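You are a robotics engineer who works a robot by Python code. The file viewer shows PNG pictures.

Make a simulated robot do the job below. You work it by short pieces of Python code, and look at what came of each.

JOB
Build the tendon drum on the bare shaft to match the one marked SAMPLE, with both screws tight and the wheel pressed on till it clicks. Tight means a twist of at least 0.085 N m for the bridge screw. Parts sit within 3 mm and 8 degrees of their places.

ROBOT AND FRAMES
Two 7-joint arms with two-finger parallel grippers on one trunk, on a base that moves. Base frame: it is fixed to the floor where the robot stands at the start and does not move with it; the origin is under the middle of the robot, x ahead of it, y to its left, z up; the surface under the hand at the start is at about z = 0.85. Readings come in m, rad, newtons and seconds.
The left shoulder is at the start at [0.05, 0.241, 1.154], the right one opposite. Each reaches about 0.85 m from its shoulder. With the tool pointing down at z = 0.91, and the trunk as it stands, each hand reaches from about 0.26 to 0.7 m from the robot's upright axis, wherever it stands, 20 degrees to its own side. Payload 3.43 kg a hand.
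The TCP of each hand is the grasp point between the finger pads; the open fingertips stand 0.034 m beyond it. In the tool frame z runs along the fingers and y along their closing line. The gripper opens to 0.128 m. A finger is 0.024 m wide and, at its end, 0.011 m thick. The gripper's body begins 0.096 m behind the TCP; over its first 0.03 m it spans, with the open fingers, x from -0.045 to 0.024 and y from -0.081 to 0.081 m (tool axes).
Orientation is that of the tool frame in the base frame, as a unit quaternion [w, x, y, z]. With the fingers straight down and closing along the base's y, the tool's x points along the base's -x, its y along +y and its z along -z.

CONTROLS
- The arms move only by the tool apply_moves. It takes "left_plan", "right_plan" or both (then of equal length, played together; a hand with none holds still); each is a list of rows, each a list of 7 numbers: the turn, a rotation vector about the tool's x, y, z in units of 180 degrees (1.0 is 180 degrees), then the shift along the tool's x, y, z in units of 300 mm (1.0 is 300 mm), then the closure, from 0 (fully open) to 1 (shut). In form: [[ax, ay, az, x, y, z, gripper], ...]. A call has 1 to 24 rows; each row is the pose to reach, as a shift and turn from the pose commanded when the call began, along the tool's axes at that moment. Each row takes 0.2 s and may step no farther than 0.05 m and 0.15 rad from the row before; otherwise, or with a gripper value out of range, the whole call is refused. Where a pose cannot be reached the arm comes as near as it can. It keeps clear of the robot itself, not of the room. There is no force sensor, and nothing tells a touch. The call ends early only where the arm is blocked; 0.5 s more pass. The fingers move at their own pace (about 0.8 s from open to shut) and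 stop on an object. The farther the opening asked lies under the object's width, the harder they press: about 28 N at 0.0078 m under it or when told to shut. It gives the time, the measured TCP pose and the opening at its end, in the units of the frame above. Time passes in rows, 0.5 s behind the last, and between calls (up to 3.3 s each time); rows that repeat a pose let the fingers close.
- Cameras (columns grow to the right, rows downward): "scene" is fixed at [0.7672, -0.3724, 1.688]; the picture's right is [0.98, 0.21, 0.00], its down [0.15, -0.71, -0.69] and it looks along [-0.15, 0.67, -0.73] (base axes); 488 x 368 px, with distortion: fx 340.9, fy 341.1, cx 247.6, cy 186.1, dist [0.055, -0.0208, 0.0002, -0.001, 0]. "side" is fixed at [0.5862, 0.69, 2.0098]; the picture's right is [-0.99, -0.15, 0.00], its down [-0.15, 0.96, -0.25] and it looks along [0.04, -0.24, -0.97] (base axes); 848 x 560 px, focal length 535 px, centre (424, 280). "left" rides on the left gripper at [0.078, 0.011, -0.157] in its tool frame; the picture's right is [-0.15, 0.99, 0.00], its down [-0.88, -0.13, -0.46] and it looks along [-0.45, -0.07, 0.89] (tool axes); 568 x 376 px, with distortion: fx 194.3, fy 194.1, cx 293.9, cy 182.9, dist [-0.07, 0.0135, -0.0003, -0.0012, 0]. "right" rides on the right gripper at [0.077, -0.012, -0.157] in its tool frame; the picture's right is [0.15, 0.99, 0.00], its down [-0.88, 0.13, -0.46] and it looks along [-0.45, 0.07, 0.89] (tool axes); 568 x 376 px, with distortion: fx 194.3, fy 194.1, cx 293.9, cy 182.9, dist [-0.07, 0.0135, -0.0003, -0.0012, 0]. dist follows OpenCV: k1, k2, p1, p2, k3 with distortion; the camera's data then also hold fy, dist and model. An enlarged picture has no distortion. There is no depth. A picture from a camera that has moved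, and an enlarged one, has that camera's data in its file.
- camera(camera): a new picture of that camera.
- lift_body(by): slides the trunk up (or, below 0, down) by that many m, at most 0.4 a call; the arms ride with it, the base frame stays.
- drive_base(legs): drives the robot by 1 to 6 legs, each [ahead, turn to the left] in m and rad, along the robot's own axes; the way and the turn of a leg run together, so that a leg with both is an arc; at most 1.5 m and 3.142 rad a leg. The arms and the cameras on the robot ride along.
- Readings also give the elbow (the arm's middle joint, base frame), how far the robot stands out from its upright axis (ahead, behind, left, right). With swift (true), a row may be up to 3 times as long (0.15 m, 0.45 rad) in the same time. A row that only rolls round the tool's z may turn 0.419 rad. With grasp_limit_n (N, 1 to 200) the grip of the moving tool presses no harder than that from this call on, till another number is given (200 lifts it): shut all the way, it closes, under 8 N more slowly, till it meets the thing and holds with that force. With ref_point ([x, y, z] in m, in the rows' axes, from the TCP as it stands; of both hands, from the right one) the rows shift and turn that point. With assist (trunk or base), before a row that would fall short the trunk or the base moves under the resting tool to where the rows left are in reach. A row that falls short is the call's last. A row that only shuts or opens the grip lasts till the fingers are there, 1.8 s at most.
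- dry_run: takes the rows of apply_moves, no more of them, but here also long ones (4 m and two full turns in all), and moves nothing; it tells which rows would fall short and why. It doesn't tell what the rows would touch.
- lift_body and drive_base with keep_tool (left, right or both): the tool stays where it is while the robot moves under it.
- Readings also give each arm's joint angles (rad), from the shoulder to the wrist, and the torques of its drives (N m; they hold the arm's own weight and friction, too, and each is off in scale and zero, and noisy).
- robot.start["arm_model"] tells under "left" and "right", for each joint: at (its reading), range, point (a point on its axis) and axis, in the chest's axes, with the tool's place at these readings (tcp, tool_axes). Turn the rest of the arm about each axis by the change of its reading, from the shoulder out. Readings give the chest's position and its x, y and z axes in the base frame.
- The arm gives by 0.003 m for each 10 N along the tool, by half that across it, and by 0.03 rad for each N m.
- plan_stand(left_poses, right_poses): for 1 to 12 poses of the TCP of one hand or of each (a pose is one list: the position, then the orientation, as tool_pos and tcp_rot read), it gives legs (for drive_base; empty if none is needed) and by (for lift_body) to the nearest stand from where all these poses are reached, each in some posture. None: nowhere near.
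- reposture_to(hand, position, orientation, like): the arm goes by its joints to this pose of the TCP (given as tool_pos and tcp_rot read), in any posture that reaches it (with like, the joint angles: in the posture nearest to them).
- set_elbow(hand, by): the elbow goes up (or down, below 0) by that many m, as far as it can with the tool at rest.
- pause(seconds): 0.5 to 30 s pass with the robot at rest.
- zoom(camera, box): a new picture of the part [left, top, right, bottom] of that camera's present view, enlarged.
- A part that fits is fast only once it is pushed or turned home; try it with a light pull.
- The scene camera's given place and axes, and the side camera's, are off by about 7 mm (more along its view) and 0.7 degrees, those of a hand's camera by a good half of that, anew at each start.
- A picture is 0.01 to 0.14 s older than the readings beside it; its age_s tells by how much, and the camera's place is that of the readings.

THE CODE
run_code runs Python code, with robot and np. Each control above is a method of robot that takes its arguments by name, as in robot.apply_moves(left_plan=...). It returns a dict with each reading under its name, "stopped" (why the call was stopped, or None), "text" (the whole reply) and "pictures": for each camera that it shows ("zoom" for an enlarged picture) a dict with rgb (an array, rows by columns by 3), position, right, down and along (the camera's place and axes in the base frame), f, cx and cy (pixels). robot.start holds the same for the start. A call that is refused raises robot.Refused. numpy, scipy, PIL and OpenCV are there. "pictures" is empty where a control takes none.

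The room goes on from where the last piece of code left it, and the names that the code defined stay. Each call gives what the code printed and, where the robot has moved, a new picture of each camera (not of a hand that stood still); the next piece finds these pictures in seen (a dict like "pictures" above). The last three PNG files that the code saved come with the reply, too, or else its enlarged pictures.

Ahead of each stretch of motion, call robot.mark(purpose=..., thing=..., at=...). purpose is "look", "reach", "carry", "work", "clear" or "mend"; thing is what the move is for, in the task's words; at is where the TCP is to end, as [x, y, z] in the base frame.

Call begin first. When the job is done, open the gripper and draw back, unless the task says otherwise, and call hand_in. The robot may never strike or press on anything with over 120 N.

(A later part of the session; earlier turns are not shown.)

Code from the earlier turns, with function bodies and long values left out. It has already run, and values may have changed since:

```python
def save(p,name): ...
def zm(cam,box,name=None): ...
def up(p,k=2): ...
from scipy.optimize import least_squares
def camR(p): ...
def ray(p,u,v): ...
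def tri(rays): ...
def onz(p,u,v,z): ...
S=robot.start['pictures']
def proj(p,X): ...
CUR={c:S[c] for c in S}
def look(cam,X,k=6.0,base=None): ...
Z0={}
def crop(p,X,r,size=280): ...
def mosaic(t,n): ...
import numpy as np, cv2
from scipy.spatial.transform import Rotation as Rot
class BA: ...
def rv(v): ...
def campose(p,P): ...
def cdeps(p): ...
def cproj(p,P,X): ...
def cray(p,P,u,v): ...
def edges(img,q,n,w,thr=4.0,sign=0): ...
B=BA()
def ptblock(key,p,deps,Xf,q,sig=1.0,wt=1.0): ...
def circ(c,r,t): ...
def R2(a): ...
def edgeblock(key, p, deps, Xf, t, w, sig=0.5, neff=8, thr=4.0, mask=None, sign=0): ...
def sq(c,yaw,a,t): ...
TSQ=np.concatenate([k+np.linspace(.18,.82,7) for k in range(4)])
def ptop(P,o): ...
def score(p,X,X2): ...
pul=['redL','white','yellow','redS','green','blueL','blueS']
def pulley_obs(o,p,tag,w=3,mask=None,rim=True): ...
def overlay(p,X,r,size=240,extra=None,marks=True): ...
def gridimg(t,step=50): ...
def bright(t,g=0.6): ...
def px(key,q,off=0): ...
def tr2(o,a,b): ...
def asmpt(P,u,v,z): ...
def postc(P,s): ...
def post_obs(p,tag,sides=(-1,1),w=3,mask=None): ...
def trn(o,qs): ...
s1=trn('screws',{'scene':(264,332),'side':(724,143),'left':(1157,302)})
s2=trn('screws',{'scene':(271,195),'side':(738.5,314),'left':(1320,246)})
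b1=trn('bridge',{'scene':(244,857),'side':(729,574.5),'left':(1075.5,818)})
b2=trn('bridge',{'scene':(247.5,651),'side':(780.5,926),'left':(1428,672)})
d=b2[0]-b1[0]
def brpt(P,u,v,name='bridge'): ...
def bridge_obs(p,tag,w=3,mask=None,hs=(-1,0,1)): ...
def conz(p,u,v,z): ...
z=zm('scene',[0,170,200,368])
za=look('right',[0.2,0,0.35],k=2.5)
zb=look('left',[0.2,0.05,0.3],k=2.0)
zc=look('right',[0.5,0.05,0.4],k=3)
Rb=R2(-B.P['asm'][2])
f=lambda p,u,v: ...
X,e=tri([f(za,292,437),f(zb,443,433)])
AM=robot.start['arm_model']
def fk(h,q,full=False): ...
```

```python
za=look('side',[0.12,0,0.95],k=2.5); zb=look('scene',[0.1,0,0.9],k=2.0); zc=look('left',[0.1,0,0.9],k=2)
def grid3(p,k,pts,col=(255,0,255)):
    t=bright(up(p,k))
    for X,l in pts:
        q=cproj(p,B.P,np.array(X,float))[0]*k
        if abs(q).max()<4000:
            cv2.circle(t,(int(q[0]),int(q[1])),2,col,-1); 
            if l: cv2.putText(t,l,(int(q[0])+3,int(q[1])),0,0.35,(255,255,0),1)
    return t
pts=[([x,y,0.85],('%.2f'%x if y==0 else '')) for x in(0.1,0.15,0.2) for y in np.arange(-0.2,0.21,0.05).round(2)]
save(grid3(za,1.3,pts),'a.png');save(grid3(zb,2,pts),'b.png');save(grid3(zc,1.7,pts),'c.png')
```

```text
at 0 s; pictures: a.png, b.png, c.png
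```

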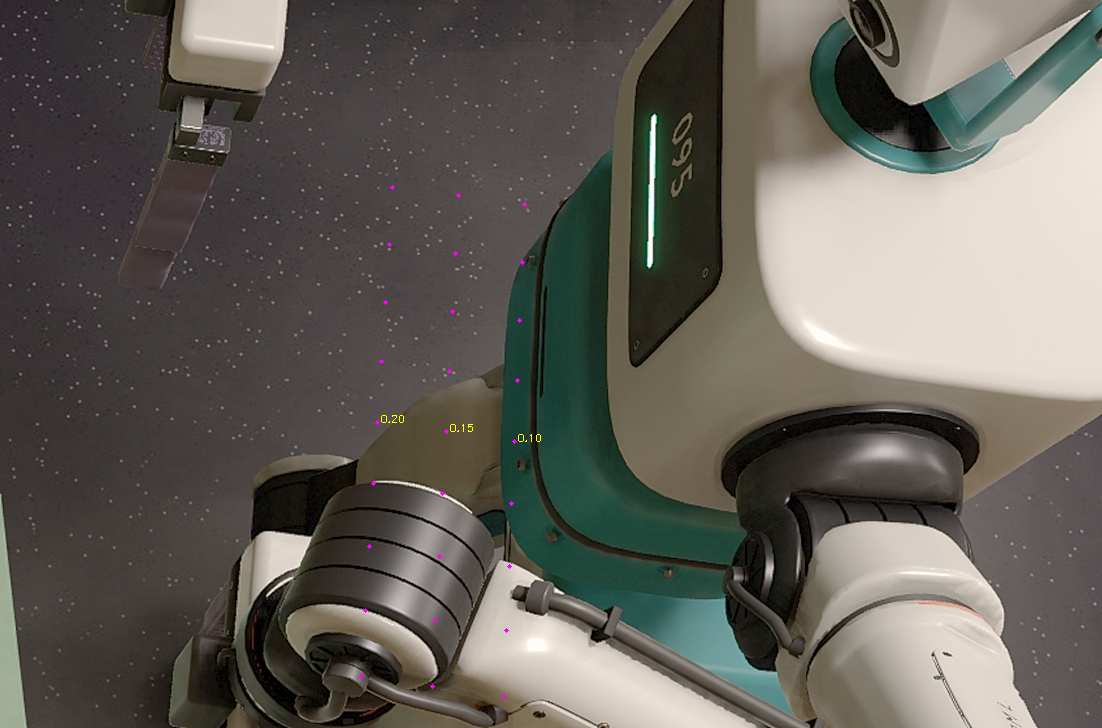

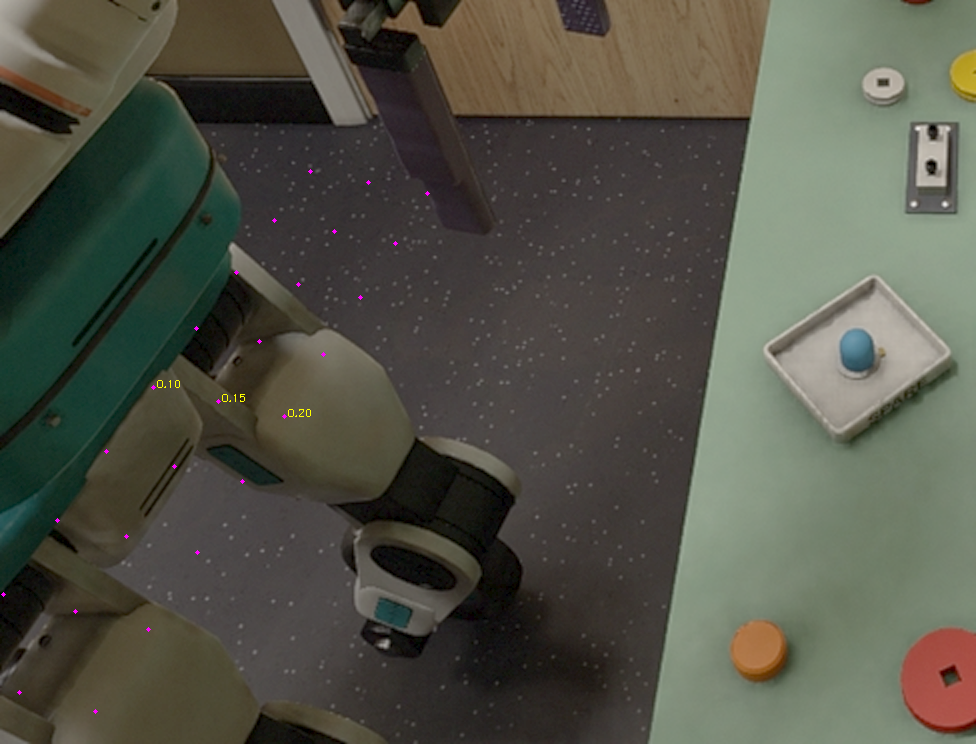

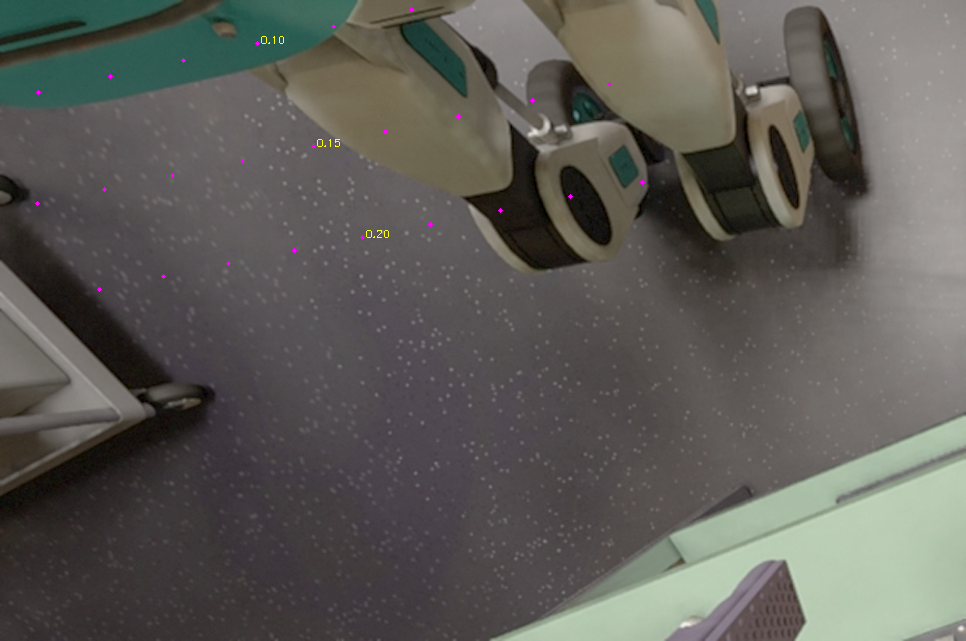

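```python
TH=B.P['asm'][2]
def Rtool(phi_deg,tilt_deg=0.0):
    # phi: direction of tool x (camera side) in bench frame; tilt>0 leans the wrist toward +x (camera side)
    a=np.radians(phi_deg)+TH; x=np.array([np.cos(a),np.sin(a),0]); z=np.array([0,0,-1.]); y=np.cross(z,x)
    R=np.array([x,y,z]).T
    return R@rv([0,-np.radians(tilt_deg),0])
def W(u,v,z): return R2(TH)@np.array([u,v,z])
def UV(X): return R2(-TH)@np.array(X)
def ik(h,p,R,q0,it=60):
    rg=np.array(AM[h]['range']); q=np.array(q0,float)
    for i in range(it):
        pp,RR,pts,axs=fk(h,q,True)
        e=np.r_[p-pp,0.3*Rot.from_matrix(R@RR.T).as_rotvec()]
        if np.linalg.norm(e)<2e-4: break
        J=np.vstack([np.cross(axs,pp-pts).T,0.3*axs.T])
        free=np.ones(7)
        for _ in range(3):
            Jf=J*free; dq=Jf.T@np.linalg.solve(Jf@Jf.T+1e-4*np.eye(6),e)
            hit=((q+dq<rg[:,0]+.02)&(dq<0)&(q<rg[:,0]+.021))|((q+dq>rg[:,1]-.02)&(dq>0)&(q>rg[:,1]-.021))
            if not hit.any(): break
            free[hit]=0
        dq*=min(1,0.3/max(abs(dq).max(),1e-9)); q=np.clip(q+dq,rg[:,0]+.02,rg[:,1]-.02)
    return q,np.linalg.norm(e)
def tochest(p,R,st):
    u0,v0,psi,zc=st; Rc=R2(TH+np.radians(psi)); return Rc.T@(p-W(u0,v0,zc)),Rc.T@R
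for o in pul+['orange','bridge']: print(o,UV([*B.P[o][:2],0])[:2],np.degrees(B.P[o][2]-TH).round(1))
print('door',UV(conz(S['scene'],150,187,0)),'cart',UV(cray(zc,B.P,200/1.7,398/1.7)[0]+cray(zc,B.P,200/1.7,398/1.7)[1]*1.3/-cray(zc,B.P,200/1.7,398/1.7)[1][2]))
Lp=[('blue hov',W(.841,.667,.98),Rtool(100)),('blue',W(.841,.667,.885),Rtool(100)),('mid',W(.6,.5,1.05),Rtool(125)),('sh hov',W(.747,.062,1.03),Rtool(151)),('sh',W(.747,.062,.925),Rtool(151)),
('red',W(.608,.39,.885),Rtool(180)),('sh',W(.747,.062,1.03),Rtool(143)),('white',W(.585,.264,.885),Rtool(180)),('sh',W(.747,.062,1.03),Rtool(180)),('bridge',W(.552,.587,.885),Rtool(93)),('sh',W(.747,.062,1.03),Rtool(90))]
Rp=[('green',W(.92,0,.885),Rtool(180,6)),('green h',W(.92,0,1.02),Rtool(180,6)),('sh',W(.747,.062,1.03),Rtool(201,6)),('scr',W(.628,.164,.905),Rtool(180)),('postB',W(.747,.12,1.0),Rtool(180)),('postA',W(.747,.004,1.0),Rtool(180)),('orange',W(.536,-.203,.885),Rtool(180))]
for st in[(0.27,0.16,0,1.154),(0.27,0.14,0,1.154),(0.265,0.16,-3,1.154)]:
    print(st)
    for h,ps in(('left',Lp),('right',Rp)):
        q=np.array(robot.start[h+'_joint angles'])
        for n,p,R in ps:
            q,e=ik(h,*tochest(p,R,st),q,150); print('  ',h,n,q.round(2),round(e,4),'elbow',fk(h,q,True)[2][3].round(2))
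```

```text
redL [ 0.6503 -0.2191] 24.4
white [0.5846 0.2637] 2.4
yellow [0.6652 0.2771] 57.8
redS [0.6075 0.3905] 37.0
green [0.9205 0.0005] -21.2
blueL [0.8412 0.668 ] 38.5
blueS [0.8751 0.1079] 34.0
orange [ 0.536  -0.2025] -12.3
bridge [0.5523 0.5871] 2.9
door [0.0227 1.0157 0.    ] cart [-0.045  -1.2316  0.0297]
(0.27, 0.16, 0, 1.154)
   left blue hov [-1.13  2.47  0.55  0.69  2.35 -1.43 -1.62] 0.0001 elbow [0.28 0.43 0.09]
   left blue [-1.13  2.55  0.07  0.88  2.84 -1.06 -1.78] 0.0215 elbow [0.29 0.41 0.09]
   left mid [ 0.01  2.53 -0.03  2.15  2.44 -1.1  -0.62] 0.0 elbow [0.07 0.42 0.25]
   left sh hov [-1.13  2.55  1.39  1.92  1.91 -1.16  0.78] 0.1816 elbow [0.29 0.4  0.11]
   left sh [-1.13  2.55  1.17  1.99  1.82 -0.95  0.79] 0.1937 elbow [0.29 0.4  0.11]
   left red [-1.02  2.22  0.82  2.28  1.63 -1.14  1.22] 0.0 elbow [0.23 0.48 0.09]
   left sh [-1.13  2.55  1.39  1.92  1.91 -1.16  0.64] 0.1816 elbow [0.29 0.4  0.11]
   left white [-1.13  2.55  1.02  2.3   1.66 -1.08  1.58] 0.022 elbow [0.3 0.4 0.1]
   left sh [-1.13  2.55  1.39  1.92  1.91 -1.16  1.29] 0.1816 elbow [0.29 0.4  0.11]
   left bridge [-1.13  1.34  1.06  2.25  1.45 -1.57 -1.04] 0.0 elbow [ 0.01  0.55 -0.03]
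   left sh [-1.13  2.55  1.39  1.92  1.91 -1.16 -0.29] 0.1816 elbow [0.29 0.4  0.11]
   right green [ 1.52  0.23 -1.6   0.75 -1.62  1.42 -2.61] 0.0002 elbow [ 0.36 -0.29 -0.02]
   right green h [ 1.74  0.19 -1.55  0.67 -1.56  1.64 -2.66] 0.0001 elbow [ 0.35 -0.28  0.05]
   right sh [ 1.76  0.5  -1.47  1.67 -1.46  1.67 -2.33] 0.0 elbow [ 0.33 -0.37  0.06]
   right scr [ 1.59  0.24 -1.63  1.87 -1.57  1.51 -1.51] 0.0 elbow [ 0.36 -0.3   0.  ]
   right postB [ 1.73  0.29 -1.53  1.47 -1.43  1.67 -1.95] 0.0 elbow [ 0.35 -0.31  0.05]
   right postA [ 1.73  0.62 -1.53  1.65 -1.43  1.69 -2.09] 0.0 elbow [ 0.31 -0.4   0.04]
   right orange [ 1.52  1.69 -1.67  2.43 -1.68  1.47 -2.39] 0.0001 elbow [ 0.03 -0.55 -0.  ]
(0.27, 0.14, 0, 1.154)
   left blue hov [-1.13  2.55  0.25  0.59  2.66 -1.41 -1.76] 0.0016 elbow [0.29 0.41 0.09]
   left blue [-1.13  2.55  0.05  0.86  2.84 -1.06 -1.79] 0.0216 elbow [0.29 0.41 0.09]
   left mid [ 0.03  2.54 -0.1   2.13  2.45 -1.1  -0.7 ] 0.0 elbow [0.06 0.42 0.25]
   left sh hov [-1.13  2.55  1.39  1.9   1.91 -1.19  0.76] 0.1665 elbow [0.29 0.4  0.11]
   left sh [-1.13  2.55  1.17  1.98  1.83 -0.97  0.78] 0.1785 elbow [0.29 0.4  0.11]
   left red [-1.01  2.14  0.8   2.28  1.62 -1.17  1.16] 0.0 elbow [0.21 0.49 0.08]
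   left sh [-1.13  2.55  1.39  1.9   1.91 -1.19  0.62] 0.1665 elbow [0.29 0.4  0.11]
   left white [-1.13  2.55  1.    2.29  1.65 -1.09  1.57] 0.0073 elbow [0.3 0.4 0.1]
   left sh [-1.13  2.55  1.39  1.9   1.91 -1.19  1.27] 0.1665 elbow [0.29 0.4  0.11]
   left bridge [-1.13  1.31  1.08  2.2   1.45 -1.59 -1.12] 0.0001 elbow [-0.    0.55 -0.04]
   left sh [-1.13  2.55  1.39  1.9   1.91 -1.19 -0.3 ] 0.1665 elbow [0.29 0.4  0.11]
   right green [ 1.52  0.18 -1.61  0.72 -1.62  1.42 -2.59] 0.0002 elbow [ 0.36 -0.28 -0.02]
   right green h [ 1.74  0.14 -1.55  0.63 -1.56  1.64 -2.65] 0.0001 elbow [ 0.36 -0.26  0.05]
   right sh [ 1.77  0.45 -1.48  1.64 -1.46  1.67 -2.3 ] 0.0 elbow [ 0.33 -0.36  0.06]
   right scr [ 1.59  0.18 -1.63  1.82 -1.57  1.51 -1.5 ] 0.0 elbow [ 0.36 -0.28  0.01]
   right postB [ 1.73  0.23 -1.53  1.42 -1.43  1.67 -1.93] 0.0 elbow [ 0.35 -0.29  0.05]
   right postA [ 1.73  0.56 -1.53  1.63 -1.43  1.69 -2.06] 0.0 elbow [ 0.32 -0.39  0.04]
   right orange [ 1.52  1.63 -1.67  2.46 -1.69  1.47 -2.3 ] 0.0 elbow [ 0.05 -0.55 -0.  ]
(0.265, 0.16, -3, 1.154)
   left blue hov [-1.12  2.35  0.7   0.74  2.18 -1.46 -1.57] 0.0 elbow [0.26 0.45 0.08]
   left blue [-1.13  2.54  0.02  0.87  2.84 -1.08 -1.75] 0.0082 elbow [0.29 0.42 0.09]
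   left mid [ 0.08  2.53 -0.12  2.17  2.44 -1.1  -0.63] 0.0 elbow [0.05 0.42 0.25]
   left sh hov [-1.13  2.55  1.38  1.88  1.91 -1.2   0.8 ] 0.1653 elbow [0.29 0.4  0.11]
   left sh [-1.13  2.55  1.16  1.96  1.83 -0.98  0.81] 0.1773 elbow [0.29 0.4  0.11]
   left red [-1.    2.14  0.79  2.31  1.61 -1.16  1.23] 0.0 elbow [0.21 0.5  0.09]
   left sh [-1.13  2.55  1.38  1.88  1.91 -1.2   0.66] 0.1653 elbow [0.29 0.4  0.11]
   left white [-1.13  2.55  1.    2.3   1.65 -1.09  1.63] 0.0097 elbow [0.3 0.4 0.1]
   left sh [-1.13  2.55  1.38  1.88  1.91 -1.2   1.3 ] 0.1653 elbow [0.29 0.4  0.11]
   left bridge [-1.13  1.25  1.09  2.27  1.43 -1.61 -1.06] 0.0 elbow [-0.02  0.54 -0.04]
   left sh [-1.13  2.55  1.38  1.88  1.91 -1.2  -0.27] 0.1653 elbow [0.29 0.4  0.11]
   right green [ 1.52  0.06 -1.6   0.52 -1.61  1.41 -2.73] 0.0 elbow [ 0.36 -0.24 -0.02]
   right green h [ 1.74 -0.01 -1.55  0.36 -1.56  1.63 -2.82] 0.0001 elbow [ 0.36 -0.22  0.05]
   right sh [ 1.76  0.42 -1.48  1.58 -1.46  1.66 -2.38] 0.0 elbow [ 0.34 -0.35  0.06]
   right scr [ 1.59  0.18 -1.63  1.81 -1.57  1.51 -1.57] 0.0 elbow [ 0.36 -0.28  0.  ]
   right postB [ 1.73  0.2  -1.53  1.38 -1.43  1.67 -2.01] 0.0 elbow [ 0.35 -0.28  0.05]
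   right postA [ 1.73  0.52 -1.53  1.57 -1.44  1.69 -2.14] 0.0 elbow [ 0.32 -0.38  0.04]
   right orange [ 1.52  1.57 -1.66  2.38 -1.67  1.48 -2.38] 0.0001 elbow [ 0.07 -0.55 -0.  ]
at 0 s; pictures: none, as the robot has not moved
```

```python
for st in[(0.27,0.16,0,1.154),(0.27,0.145,0,1.154)]:
    print(st)
    q=np.array([1.7,0.8,-1.6,1.2,1.6,-1.6,0])
    for n,p,R in Lp:
        q,e=ik('left',*tochest(p,R,st),q,150); print('  ',n,q.round(2),round(e,4),'elbow',fk('left',q,True)[2][3].round(2))
q0=np.array(robot.start['left_joint angles'])
for rel,phi in[((0.40,0.46,0.03),130),((0.42,0.50,0.03),120),((0.38,0.42,0.03),150)]:
  for seed in([1.7,0.8,-1.6,1.2,1.6,-1.6,0],[2.2,1.1,-1.9,1.4,1.9,-1.7,0]):
    Rr=R2(-TH)@Rtool(phi)
    q1,e=ik('left',np.array(rel),Rr,seed,150)
    path=[fk('left',q0+(q1-q0)*s) for s in np.linspace(0,1,11)]
    print(rel,q1.round(2),round(e,4)); print(np.array([np.r_[p,np.degrees(np.arccos(-R[2,2]))] for p,R in path[::2]]).round(2).tolist())
```

```text
(0.27, 0.16, 0, 1.154)
   blue hov [ 1.71  0.81 -1.61  0.69  1.59 -1.68 -1.52] 0.0001 elbow [0.28 0.45 0.03]
   blue [ 1.53  0.82 -1.62  0.71  1.61 -1.5  -1.51] 0.0 elbow [ 0.28  0.45 -0.01]
   mid [ 1.9   1.36 -1.45  2.15  1.89 -1.9  -0.11] 0.0 elbow [0.13 0.54 0.03]
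   sh hov [ 1.84 -0.17 -1.59  0.98  1.82 -1.66  0.66] 0.0 elbow [0.34 0.17 0.08]
   sh [ 1.67 -0.15 -1.7   1.07  1.73 -1.49  0.7 ] 0.0 elbow [0.35 0.17 0.03]
   red [ 1.75  1.05 -1.9   2.28  1.53 -1.38  1.23] 0.0 elbow [0.22 0.5  0.02]
   sh [ 1.85 -0.17 -1.61  0.98  1.85 -1.65  0.51] 0.0 elbow [0.34 0.17 0.08]
   white [ 1.76  0.58 -1.89  2.25  1.57 -1.31  1.64] 0.0 elbow [0.32 0.39 0.05]
   sh [ 1.88 -0.17 -1.66  0.98  1.9  -1.62  1.15] 0.0 elbow [0.34 0.17 0.09]
   bridge [ 1.73  1.77 -1.83  2.25  1.48 -1.51 -1.03] 0.0 elbow [ 0.01  0.55 -0.01]
   sh [ 1.85 -0.17 -1.61  0.98  1.85 -1.65 -0.41] 0.0001 elbow [0.34 0.17 0.08]
(0.27, 0.145, 0, 1.154)
   blue hov [ 1.7   0.78 -1.62  0.59  1.58 -1.68 -1.59] 0.0 elbow [0.28 0.45 0.03]
   blue [ 1.52  0.8  -1.61  0.63  1.61 -1.5  -1.57] 0.0 elbow [ 0.28  0.45 -0.01]
   mid [ 1.89  1.39 -1.44  2.13  1.87 -1.91 -0.16] 0.0 elbow [0.12 0.54 0.03]
   sh hov [ 1.84 -0.12 -1.58  1.05  1.82 -1.66  0.67] 0.0002 elbow [0.35 0.19 0.08]
   sh [ 1.67 -0.1  -1.7   1.13  1.72 -1.49  0.71] 0.0 elbow [0.36 0.19 0.03]
   red [ 1.74  1.1  -1.89  2.28  1.52 -1.4   1.17] 0.0001 elbow [0.21 0.51 0.02]
   sh [ 1.85 -0.12 -1.61  1.05  1.85 -1.65  0.53] 0.0002 elbow [0.34 0.19 0.08]
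   white [ 1.75  0.64 -1.88  2.27  1.55 -1.32  1.61] 0.0 elbow [0.31 0.41 0.04]
   sh [ 1.88 -0.12 -1.66  1.05  1.9  -1.62  1.17] 0.0002 elbow [0.34 0.18 0.09]
   bridge [ 1.72  1.8  -1.82  2.21  1.48 -1.51 -1.09] 0.0 elbow [ 0.    0.55 -0.01]
   sh [ 1.85 -0.12 -1.61  1.05  1.85 -1.65 -0.4 ] 0.0001 elbow [0.34 0.19 0.08]
(0.4, 0.46, 0.03) [ 2.69  1.08 -2.26  1.41  1.98 -1.98 -0.63] 0.0
code18:13: RuntimeWarning: invalid value encountered in arccos
  print(rel,q1.round(2),round(e,4)); print(np.array([np.r_[p,np.degrees(np.arccos(-R[2,2]))] for p,R in path[::2]]).round(2).tolist())
[[0.38, 0.4, 0.02, 0.08], [0.32, 0.51, 0.0, 13.14], [0.32, 0.52, -0.06, 26.27], [0.36, 0.47, -0.09, 30.14], [0.4, 0.44, -0.05, 19.9], [0.4, 0.46, 0.03, nan]]
(0.4, 0.46, 0.03) [ 2.68  1.08 -2.25  1.41  1.98 -1.99 -0.63] 0.0
[[0.38, 0.4, 0.02, 0.08], [0.32, 0.51, 0.0, 13.07], [0.32, 0.52, -0.06, 26.15], [0.36, 0.47, -0.09, 30.03], [0.4, 0.44, -0.05, 19.86], [0.4, 0.46, 0.03, nan]]
(0.42, 0.5, 0.03) [ 2.6   1.04 -2.23  1.21  1.92 -1.99 -0.97] 0.0
[[0.38, 0.4, 0.02, 0.08], [0.32, 0.52, 0.0, 13.37], [0.32, 0.54, -0.07, 26.29], [0.37, 0.5, -0.1, 30.23], [0.42, 0.47, -0.07, 20.19], [0.42, 0.5, 0.03, nan]]
(0.42, 0.5, 0.03) [ 2.6   1.04 -2.23  1.21  1.92 -1.99 -0.97] 0.0
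[[0.38, 0.4, 0.02, 0.08], [0.32, 0.52, 0.0, 13.37], [0.32, 0.54, -0.07, 26.28], [0.37, 0.5, -0.1, 30.22], [0.42, 0.47, -0.07, 20.19], [0.42, 0.5, 0.03, nan]]
(0.38, 0.42, 0.03) [ 2.73  1.1  -2.23  1.57  2.04 -1.98 -0.12] 0.0
[[0.38, 0.4, 0.02, 0.08], [0.32, 0.5, 0.0, 13.01], [0.31, 0.5, -0.05, 26.26], [0.35, 0.45, -0.07, 30.11], [0.38, 0.4, -0.04, 19.78], [0.38, 0.42, 0.03, nan]]
(0.38, 0.42, 0.03) [ 2.72  1.1  -2.22  1.57  2.04 -1.99 -0.12] 0.0
[[0.38, 0.4, 0.02, 0.08], [0.32, 0.5, 0.0, 12.95], [0.31, 0.5, -0.05, 26.17], [0.35, 0.45, -0.07, 30.03], [0.38, 0.4, -0.04, 19.76], [0.38, 0.42, 0.03, nan]]
at 0 s; pictures: none, as the robot has not moved
```

```python
def quat2R(q): return Rot.from_quat([q[1],q[2],q[3],q[0]]).as_matrix()
def R2quat(R):
    q=Rot.from_matrix(R).as_quat(); return [q[3],q[0],q[1],q[2]]
def pose(r,h): return np.array(r[h+'_tool_pos']),quat2R(r[h+'_tcp_rot'])
out=[]
for cam,h,k in(('side','left',4),('scene','left',3),('scene','right',2.5)):
    p,R=pose(robot.start,h)
    z=look(cam,p+R@np.array([0,0,-0.1]),k=k)
    pts=[(p+R@np.array([x,0,zz]),'%.3f,%.2f'%(x,zz) if x==-0.07 else '') for x in(-0.07,-0.045,0,0.024,0.078) for zz in(0.034,-0.096,-0.13,-0.16,-0.19,-0.236)]
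    out.append(grid3(z,1.5 if cam=='side' else 2.2,pts))
save(out[0],'a.png');save(out[1],'b.png');save(out[2],'c.png')
```

```text
at 0 s; pictures: a.png, b.png, c.png
```

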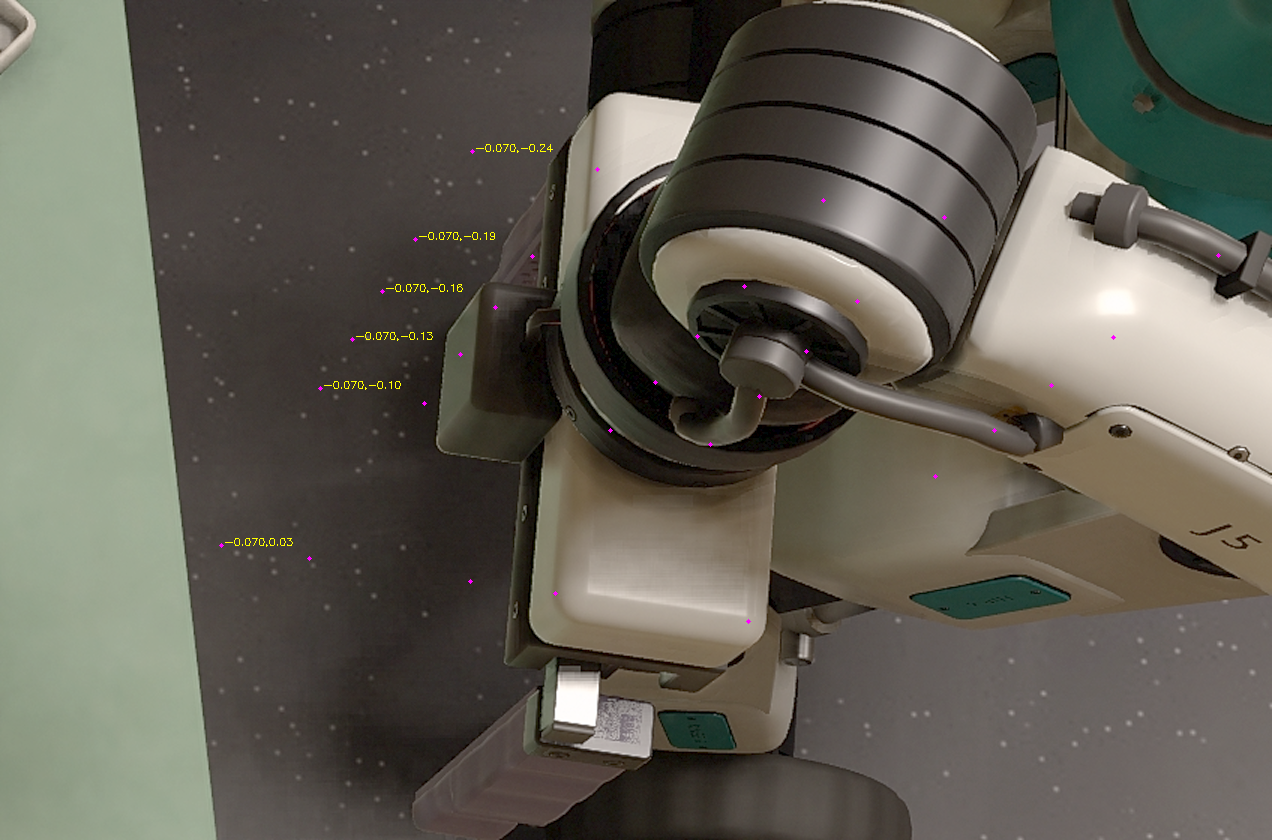

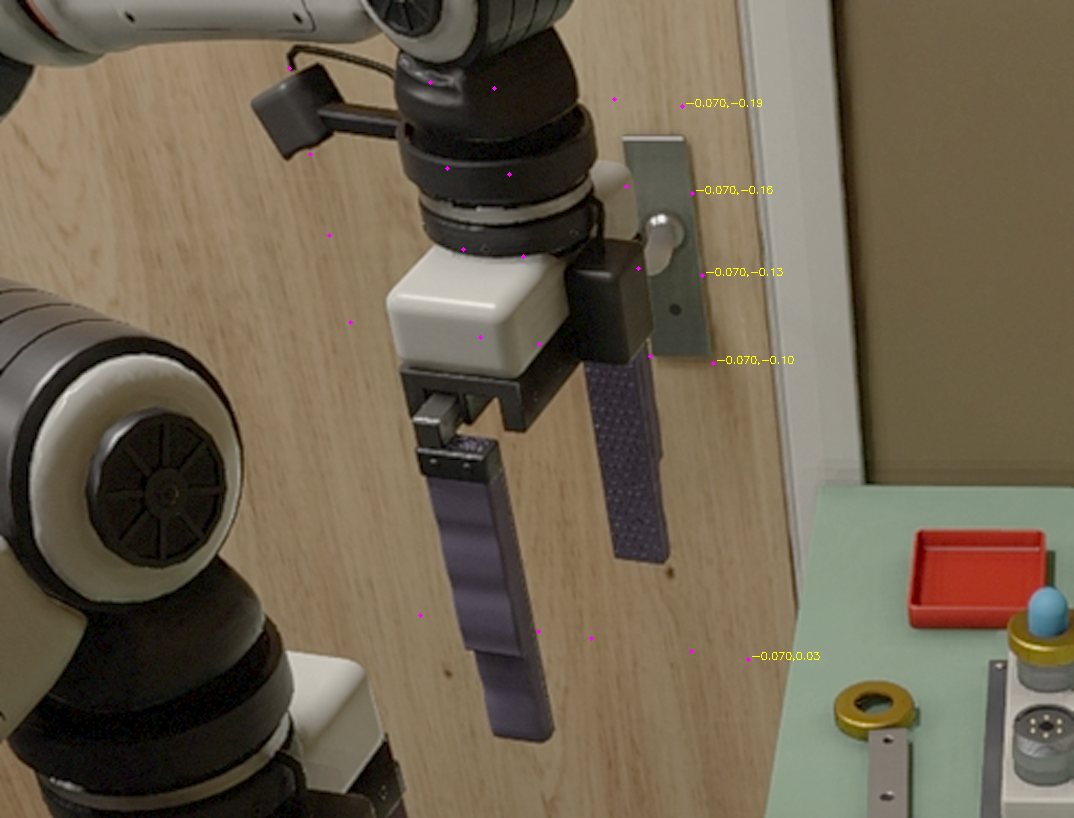

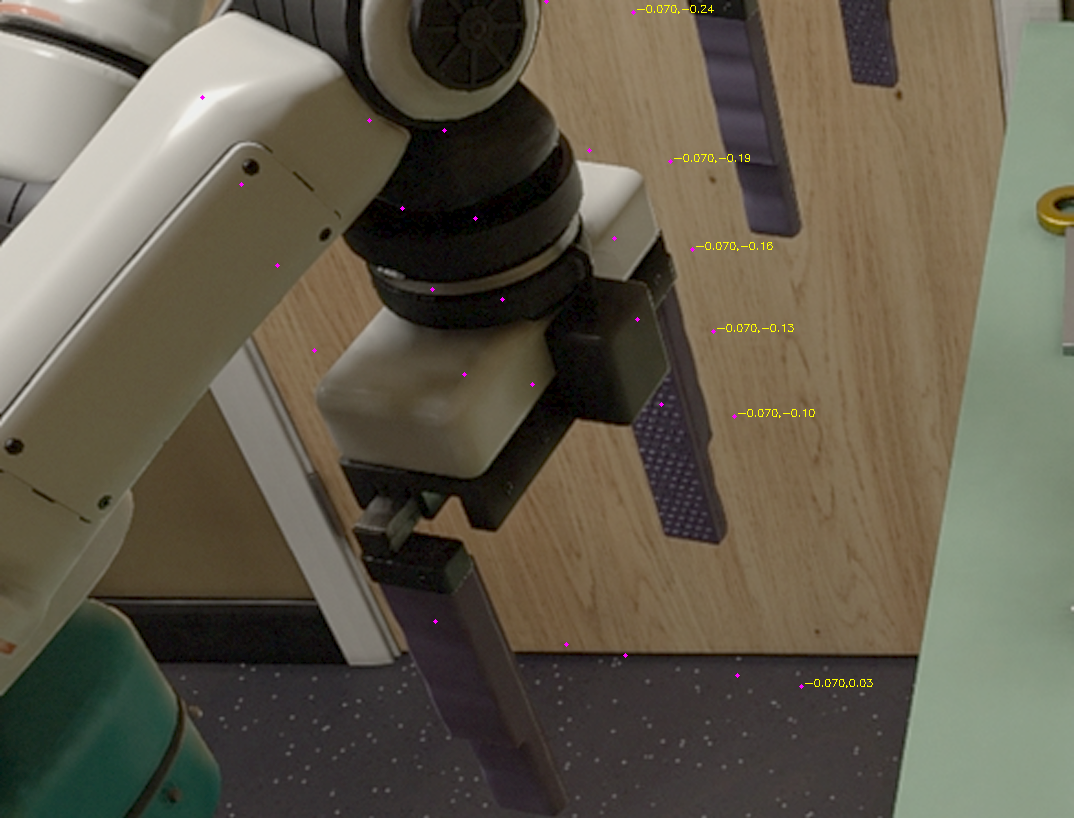

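```python
LOG=[]; last=robot.start
def note(r):
    global last
    last=r; LOG.append({k:v for k,v in r.items() if k not in('pictures',)})
    for c,p in r.get('pictures',{}).items():
        if c in CUR: p['cam']=c; CUR[c]=p
    return r
def show(r,hs=('left','right')):
    print('t',r['time'],'stopped',r['stopped'])
    for h in hs:
        p,R=pose(r,h); print(h,'uvz',UV(p),'phi',round(np.degrees(np.arctan2(R[1,0],R[0,0])-TH)%360,2),'zaxis',UV(R[:,2]),'gap',r[h+'_finger_gap'],'\n   q',r[h+'_joint angles'],'tau',r[h+'_joint torques'])
Rr=R2(-TH)@Rtool(110); tp=np.array([0.40,0.48,1.08])
q1,e=ik('left',tp-np.array([0,0,1.1536]),Rr,[2.0,1.1,-1.7,1.4,1.75,-1.85,-0.9],150); print(q1,e)
print(np.array([fk('left',q0+(q1-q0)*s)[0] for s in np.linspace(0,1,8)]))
robot.mark(purpose='reach',thing='large blue pulley',at=tp.tolist())
try:
    r=note(robot.reposture_to(hand='left',position=tp.tolist(),orientation=R2quat(Rr),like=q1.tolist())); print(r['text'])
except robot.Refused as ex: print('refused',ex)
```

```text
[ 2.1008  1.3372 -1.6856  1.5999  1.7103 -1.9673 -0.938 ] 1.0239164250392289e-06
[[ 0.3814  0.403   0.0245]
 [ 0.3417  0.4799  0.0201]
 [ 0.3114  0.5247 -0.0117]
 [ 0.3038  0.5383 -0.0546]
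 [ 0.3184  0.5284 -0.0906]
 [ 0.3463  0.5071 -0.1077]
 [ 0.3764  0.4874 -0.1019]
 [ 0.4     0.48   -0.0736]]
time: 4.7
left_tool_pos: [0.4011, 0.4801, 1.0802]
left_tcp_rot: [-0.003, 0.574, 0.819, -0.001]
left_finger_gap: 0.128
left_joint angles: [2.0, 1.337, -1.573, 1.599, 1.689, -1.988, -0.937]
left_joint torques: [7.57, -3.27, 5.84, 0.01, -0.03, -0.13, -0.02]
left_elbow: [0.136, 0.5376, 1.1945]
right_tool_pos: [0.4386, 0.0472, 1.1913]
right_tcp_rot: [0.0, 0.001, 1.0, 0.0]
right_finger_gap: 0.128
right_joint angles: [2.068, -0.065, -1.367, 1.004, -1.216, 1.962, -1.948]
right_joint torques: [13.87, 3.92, 4.44, -1.89, 0.09, -0.04, 0.13]
right_elbow: [0.3188, -0.2012, 1.3045]
trunk travel left (down, up): [-0.325, 0.076]
robot x, y, heading: [-0.003, 0.0003, 0.001]
stands out: [0.483, 0.28, 0.592, 0.295]
chest position: [0.0001, -0.0008, 1.1559]
chest axes: [[1.0, 0.0, 0.0001], [0.0, 1.0, 0.0001], [-0.0001, -0.0001, 1.0]]
at 5 s; pictures: scene, left, side
```

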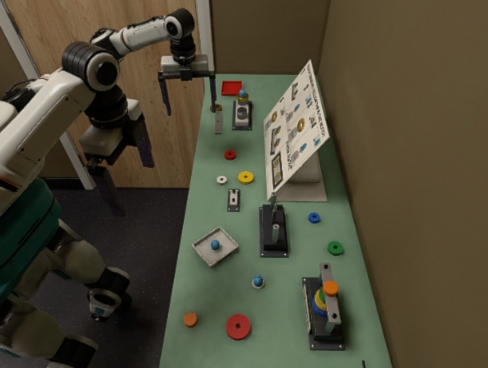

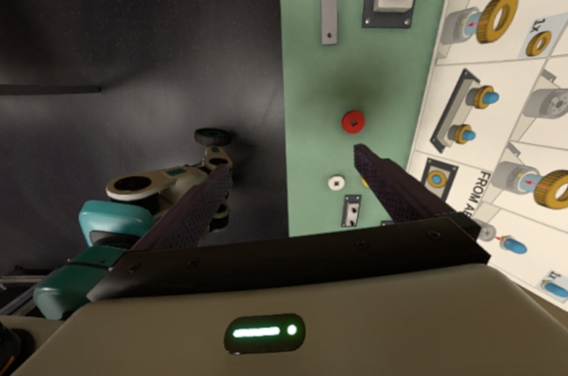

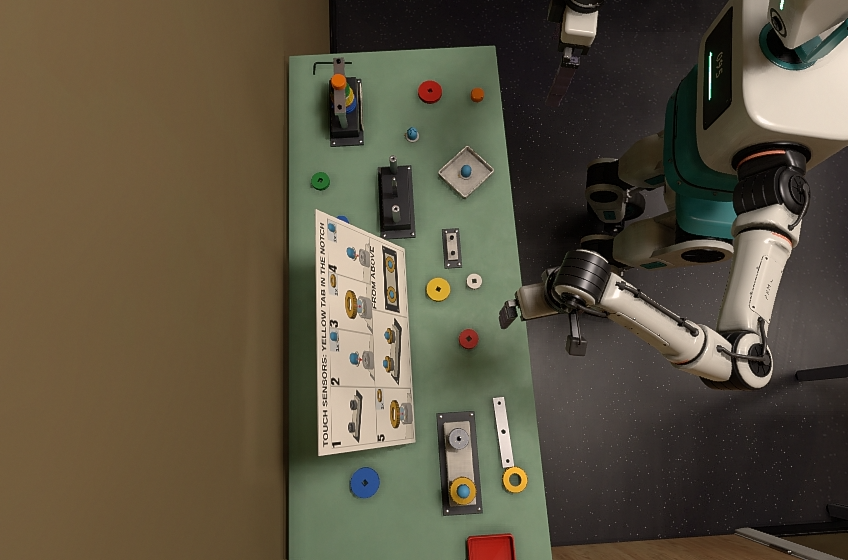

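```python
for c in seen: seen[c]['cam']=c; CUR[c]=seen[c]
X,e=tri([cray(seen['side'],B.P,797,376),cray(seen['left'],B.P,100,89)]); print('bar end',X,UV(X),e)
X,e=tri([cray(seen['side'],B.P,847,372),cray(seen['left'],B.P,50,89)]); print('bar',X,UV(X),e)
NSHOT=[0]; STAND=[None]
def shot(h):
    # fresh picture of a hand camera; registers the pose noise of this rest
    r=robot.camera(camera=h); p=r['pictures'][h]; p['cam']=h; CUR[h]=p
    NSHOT[0]+=1; n='shot%d'%NSHOT[0]; B.add(n,np.zeros(6),[.001]*3+[.0004]*3)
    p['shot']=n; p['tcp']=np.array(r.get(h+'_tool_pos',last[h+'_tool_pos'])); p['stand']=STAND[0]
    p['Rt']=quat2R(r.get(h+'_tcp_rot',last[h+'_tcp_rot']))
    return p
def hlook(b,X,k=6.0):
    H,Wd=b['rgb'].shape[:2]; u,v=cproj(b,B.P,np.array(X,float))[0]; w=Wd/k/2; h=H/k/2
    u=min(max(u,w),Wd-w); v=min(max(v,h),H-h)
    p=robot.zoom(camera=b['cam'],box=[int(round(u-w)),int(round(v-h)),int(round(u+w)),int(round(v+h))])['pictures']['zoom']
    for key in('cam','shot','tcp','stand','Rt'):
        if key in b: p[key]=b[key]
    return p
b=shot('left'); print(robot.camera(camera='left').keys())
print(b['Rt'].T@(b['position']-b['tcp']), b['Rt'].T@camR(b).T)
p0,R0=pose(robot.start,'left'); print(R0.T@(S['left']['position']-p0),R0.T@camR(S['left']).T)
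za=hlook(b,[0.1,0.6,0.0],2); save(bright(up(za,1.5)),'a.png')
zb=zm('side',[700,300,848,560]); save(bright(zb['rgb']),'b.png')
```

```text
bar end [-0.7628  0.3341  0.0056] [-0.6739  0.4893  0.0056] [np.float64(0.0012183954812055437), np.float64(0.0012183954812053299)]
bar [-0.7126  0.3504  0.312 ] [-0.6213  0.4945  0.312 ] [np.float64(0.0007042785590152119), np.float64(0.0007042785590150717)]
dict_keys(['stopped', 'text', 'taken', 'pictures'])
[ 0.0787  0.0118 -0.1576] [[-0.1473 -0.8797 -0.4524]
 [ 0.9891 -0.1321 -0.0652]
 [-0.0025 -0.4569  0.8894]]
[ 0.0774  0.012  -0.1578] [[-0.149  -0.8804 -0.4501]
 [ 0.9889 -0.1326 -0.068 ]
 [ 0.0002 -0.4553  0.8903]]
at 5 s; pictures: a.png, b.png
```

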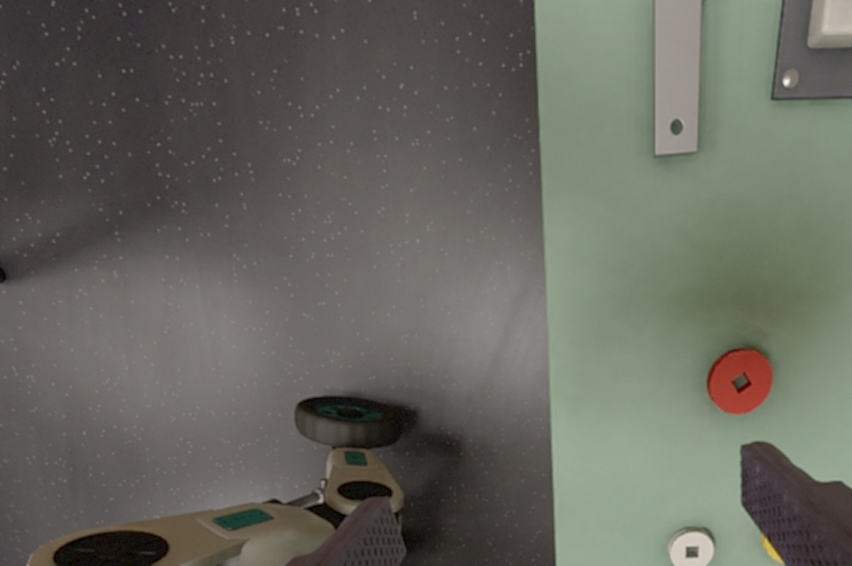

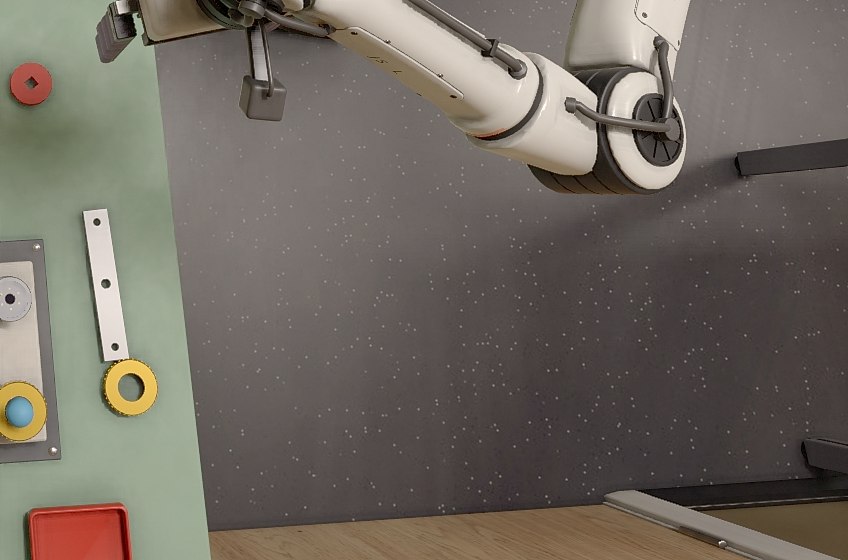

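```python
def multi(fn,ws=(10,5,3),free=None):
    for w in ws:
        fn(w); B.solve(3,free=free)
PICS={}
for o in['redS','white']: PICS[o,b['shot']]=hlook(b,ptop(B.P,o))
PICS['bridge',b['shot']]=hlook(b,brpt(B.P,0,-.058))
def f(w):
    for o in['redS','white']: pulley_obs(o,PICS[o,b['shot']],b['shot'],w=w)
    bridge_obs(PICS['bridge',b['shot']],b['shot'],w=w,hs=(-1,))
save(mosaic([overlay(PICS[o,b['shot']],ptop(B.P,o),0.03,300,extra=sq(ptop(B.P,o),B.P[o][2],.0105,TSQ))[0] for o in['redS','white']],2),'a.png')
multi(f,(8,4,3))
for k in ['zt','asm','cam_left',b['shot'],'blueL']: print(k,B.P[k],B.sd[k])
print(B.rms(lambda k:k[-1]==b['shot']))
def simlegs(legs,s0=(0,0,-TH)):
    u,v,h=s0;out=[]
    for a,t in legs:
        for i in range(50):
            u+=a/50*np.cos(h+t/100);v+=a/50*np.sin(h+t/100);h+=t/50;out.append((u,v,h))
    return np.array(out)
def mk(x): return [[0.04,x[0]],[x[1],0.0],[0.13*(x[0]-TH),-(x[0]-TH)]]
sol=least_squares(lambda x:simlegs(mk(x))[-1][:2]-[0.272,0.15],[0.9,0.2]); legs=mk(sol.x); o=simlegs(legs)
print(legs,o[-1],'knee max u',(o[:,0]+0.18*np.cos(o[:,2])+0.175*abs(np.sin(o[:,2]))).max())
for n,(x,y) in(('L',(.401,.48)),('R',(.439,.047))):
    print(n,np.c_[o[:,0]+x*np.cos(o[:,2])-y*np.sin(o[:,2]),o[:,1]+x*np.sin(o[:,2])+y*np.cos(o[:,2])][::25].round(2).tolist())
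```

```text
zt [0.849] [0.0029]
asm [0.7185 0.2221 0.2146] [0.0011 0.001  0.0028]
cam_left [-0.0009 -0.0023  0.0052  0.0041  0.0009  0.008 ] [0.0012 0.0013 0.0023 0.0007 0.0013 0.0021]
shot1 [ 0.0003  0.0002 -0.0006  0.     -0.0001 -0.0002] [0.0009 0.001  0.0006 0.0004 0.0004 0.0003]
blueL [0.6814 0.8346 0.8871 0.0286] [0.0014 0.0015 0.0229 0.0001]
{('sq', 'redS', 'shot1'): (0.21, 28), ('rim', 'redS', 'shot1'): (0.42, 30), ('sq', 'white', 'shot1'): (0.26, 28), ('rim', 'white', 'shot1'): (0.4, 30), ('bh', -1, 'shot1'): (0.43, 20)}
[[0.04, np.float64(0.8538164076390613)], [np.float64(0.19500918950820398), 0.0], [np.float64(0.08301306020280173), np.float64(-0.6385620015600133)]] [0.272 0.15  0.   ] knee max u 0.4575390393450924
L [[0.49, 0.39], [0.3, 0.56], [0.08, 0.63], [0.16, 0.69], [0.24, 0.75], [0.47, 0.72]]
R [[0.44, -0.04], [0.44, 0.15], [0.37, 0.31], [0.44, 0.37], [0.52, 0.42], [0.64, 0.32]]
at 5 s; pictures: a.png
```

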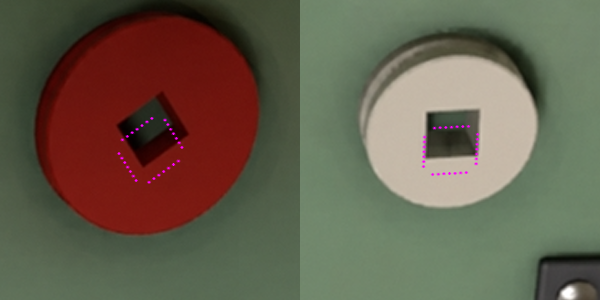

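```python
robot.mark(purpose='reach',thing='large blue pulley',at=W(0.673,0.63,1.08).tolist())
r=note(robot.drive_base(legs=[[float(a),float(t)] for a,t in legs])); print(r['text']); show(r)
print(UV([*r['robot x, y, heading'][:2],0]),np.degrees(r['robot x, y, heading'][2]-TH), UV(r['chest position']))
```

```text
time: 13.0
left_tool_pos: [0.2631, 0.8074, 1.0799]
left_tcp_rot: [0.0, 0.315, 0.949, 0.0]
left_finger_gap: 0.128
left_joint angles: [1.997, 1.34, -1.569, 1.602, 1.689, -1.986, -0.935]
left_joint torques: [8.15, -3.51, 5.6, 0.01, -0.04, -0.12, -0.05]
left_elbow: [0.0072, 0.7112, 1.1913]
right_tool_pos: [0.5314, 0.4662, 1.1914]
right_tcp_rot: [0.0, -0.284, 0.959, 0.0]
right_finger_gap: 0.128
right_joint angles: [2.068, -0.065, -1.365, 1.004, -1.215, 1.962, -1.948]
right_joint torques: [13.87, 3.58, 4.33, -1.86, 0.04, -0.03, 0.1]
right_elbow: [0.5681, 0.1936, 1.3083]
trunk travel left (down, up): [-0.327, 0.074]
robot x, y, heading: [0.1877, 0.1866, 0.577]
stands out: [0.483, 0.28, 0.592, 0.295]
chest position: [0.1919, 0.1868, 1.1565]
chest axes: [[0.8369, 0.5473, 0.0], [-0.5473, 0.8369, 0.0], [0.0, 0.0, 1.0]]
stopped in leg 3: the robot was blocked (the scanner: something stands in the base's way); the commanded pose is now the measured one
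t 13.0 stopped stopped in leg 3: the robot was blocked (the scanner: something stands in the base's way); the commanded pose is now the measured one
left uvz [0.4295 0.7326 1.0799] phi 130.94 zaxis [ 0.  0. -1.] gap 0.128 
   q [1.997, 1.34, -1.569, 1.602, 1.689, -1.986, -0.935] tau [8.15, -3.51, 5.6, 0.01, -0.04, -0.12, -0.05]
right uvz [0.6187 0.3419 1.1914] phi 200.66 zaxis [ 0.  0. -1.] gap 0.128 
   q [2.068, -0.065, -1.365, 1.004, -1.215, 1.962, -1.948] tau [13.87, 3.58, 4.33, -1.86, 0.04, -0.03, 0.1]
[0.2232 0.1422 0.    ] 20.72649578912388 [0.2274 0.1415 1.1565]
at 13 s; pictures: scene, right, left, side
```

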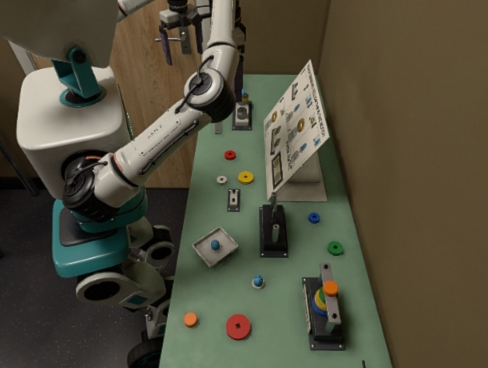

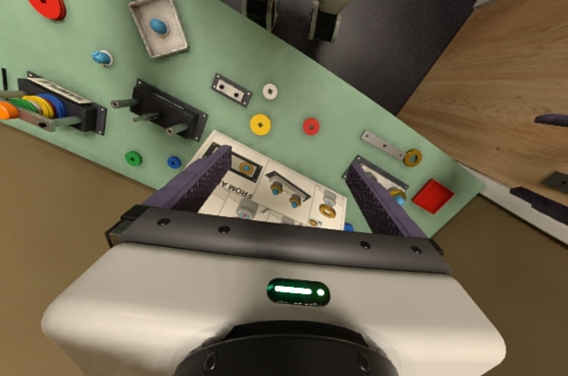

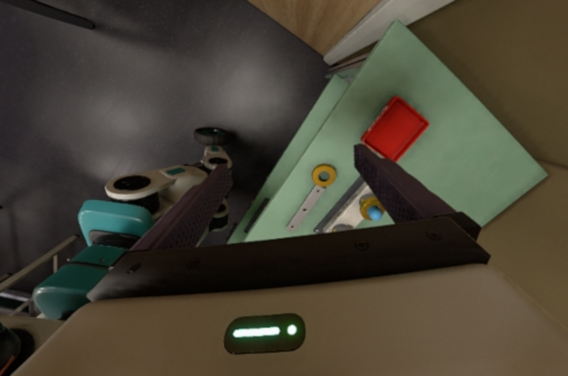

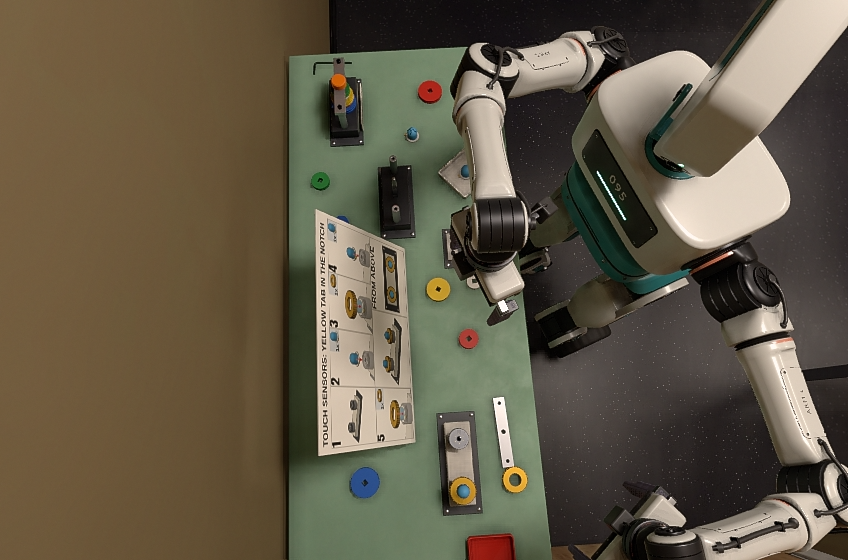

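```python
B.add('standA',np.zeros(3),[.005,.005,.01]); STAND[0]='standA'
bR=shot('right'); bL=shot('left')
z=hlook(bR,[0.8743,0.0084,0.93],k=4); save(bright(up(z,2)),'a.png')
oo=['white','yellow','redS','green','blueS']
for o in oo: PICS[o,bR['shot']]=hlook(bR,ptop(B.P,o))
PICS['bridge',bR['shot']]=hlook(bR,brpt(B.P,0,0)); PICS['bridge',bL['shot']]=hlook(bL,brpt(B.P,0,0)); PICS['asm',bR['shot']]=hlook(bR,asmpt(B.P,0,0,0.09),k=5)
tt=np.linspace(0,6.28,24)
def bridge_ex(): return np.vstack([circ(brpt(B.P,0,s*.058),.0036,tt) for s in(-1,0,1)])
def asm_ex(): return np.vstack([circ(postc(B.P,s),.0077,tt) for s in(-1,1)]+[circ(asmpt(B.P,0,0,B.P['tip'][0]),.003,tt)])
def pv(o,p,size=300): return overlay(p,ptop(B.P,o),0.035,size,extra=sq(ptop(B.P,o),B.P[o][2],.0105,TSQ))[0]
save(mosaic([pv(o,PICS[o,bR['shot']],400) for o in oo]+[overlay(PICS['bridge',s['shot']],brpt(B.P,0,0),.08,400,extra=bridge_ex())[0] for s in(bR,bL)]+[overlay(PICS['asm',bR['shot']],asmpt(B.P,0,0,.1),.08,400,extra=asm_ex())[0]],4),'b.png')
```

```text
at 13 s; pictures: a.png, b.png
```

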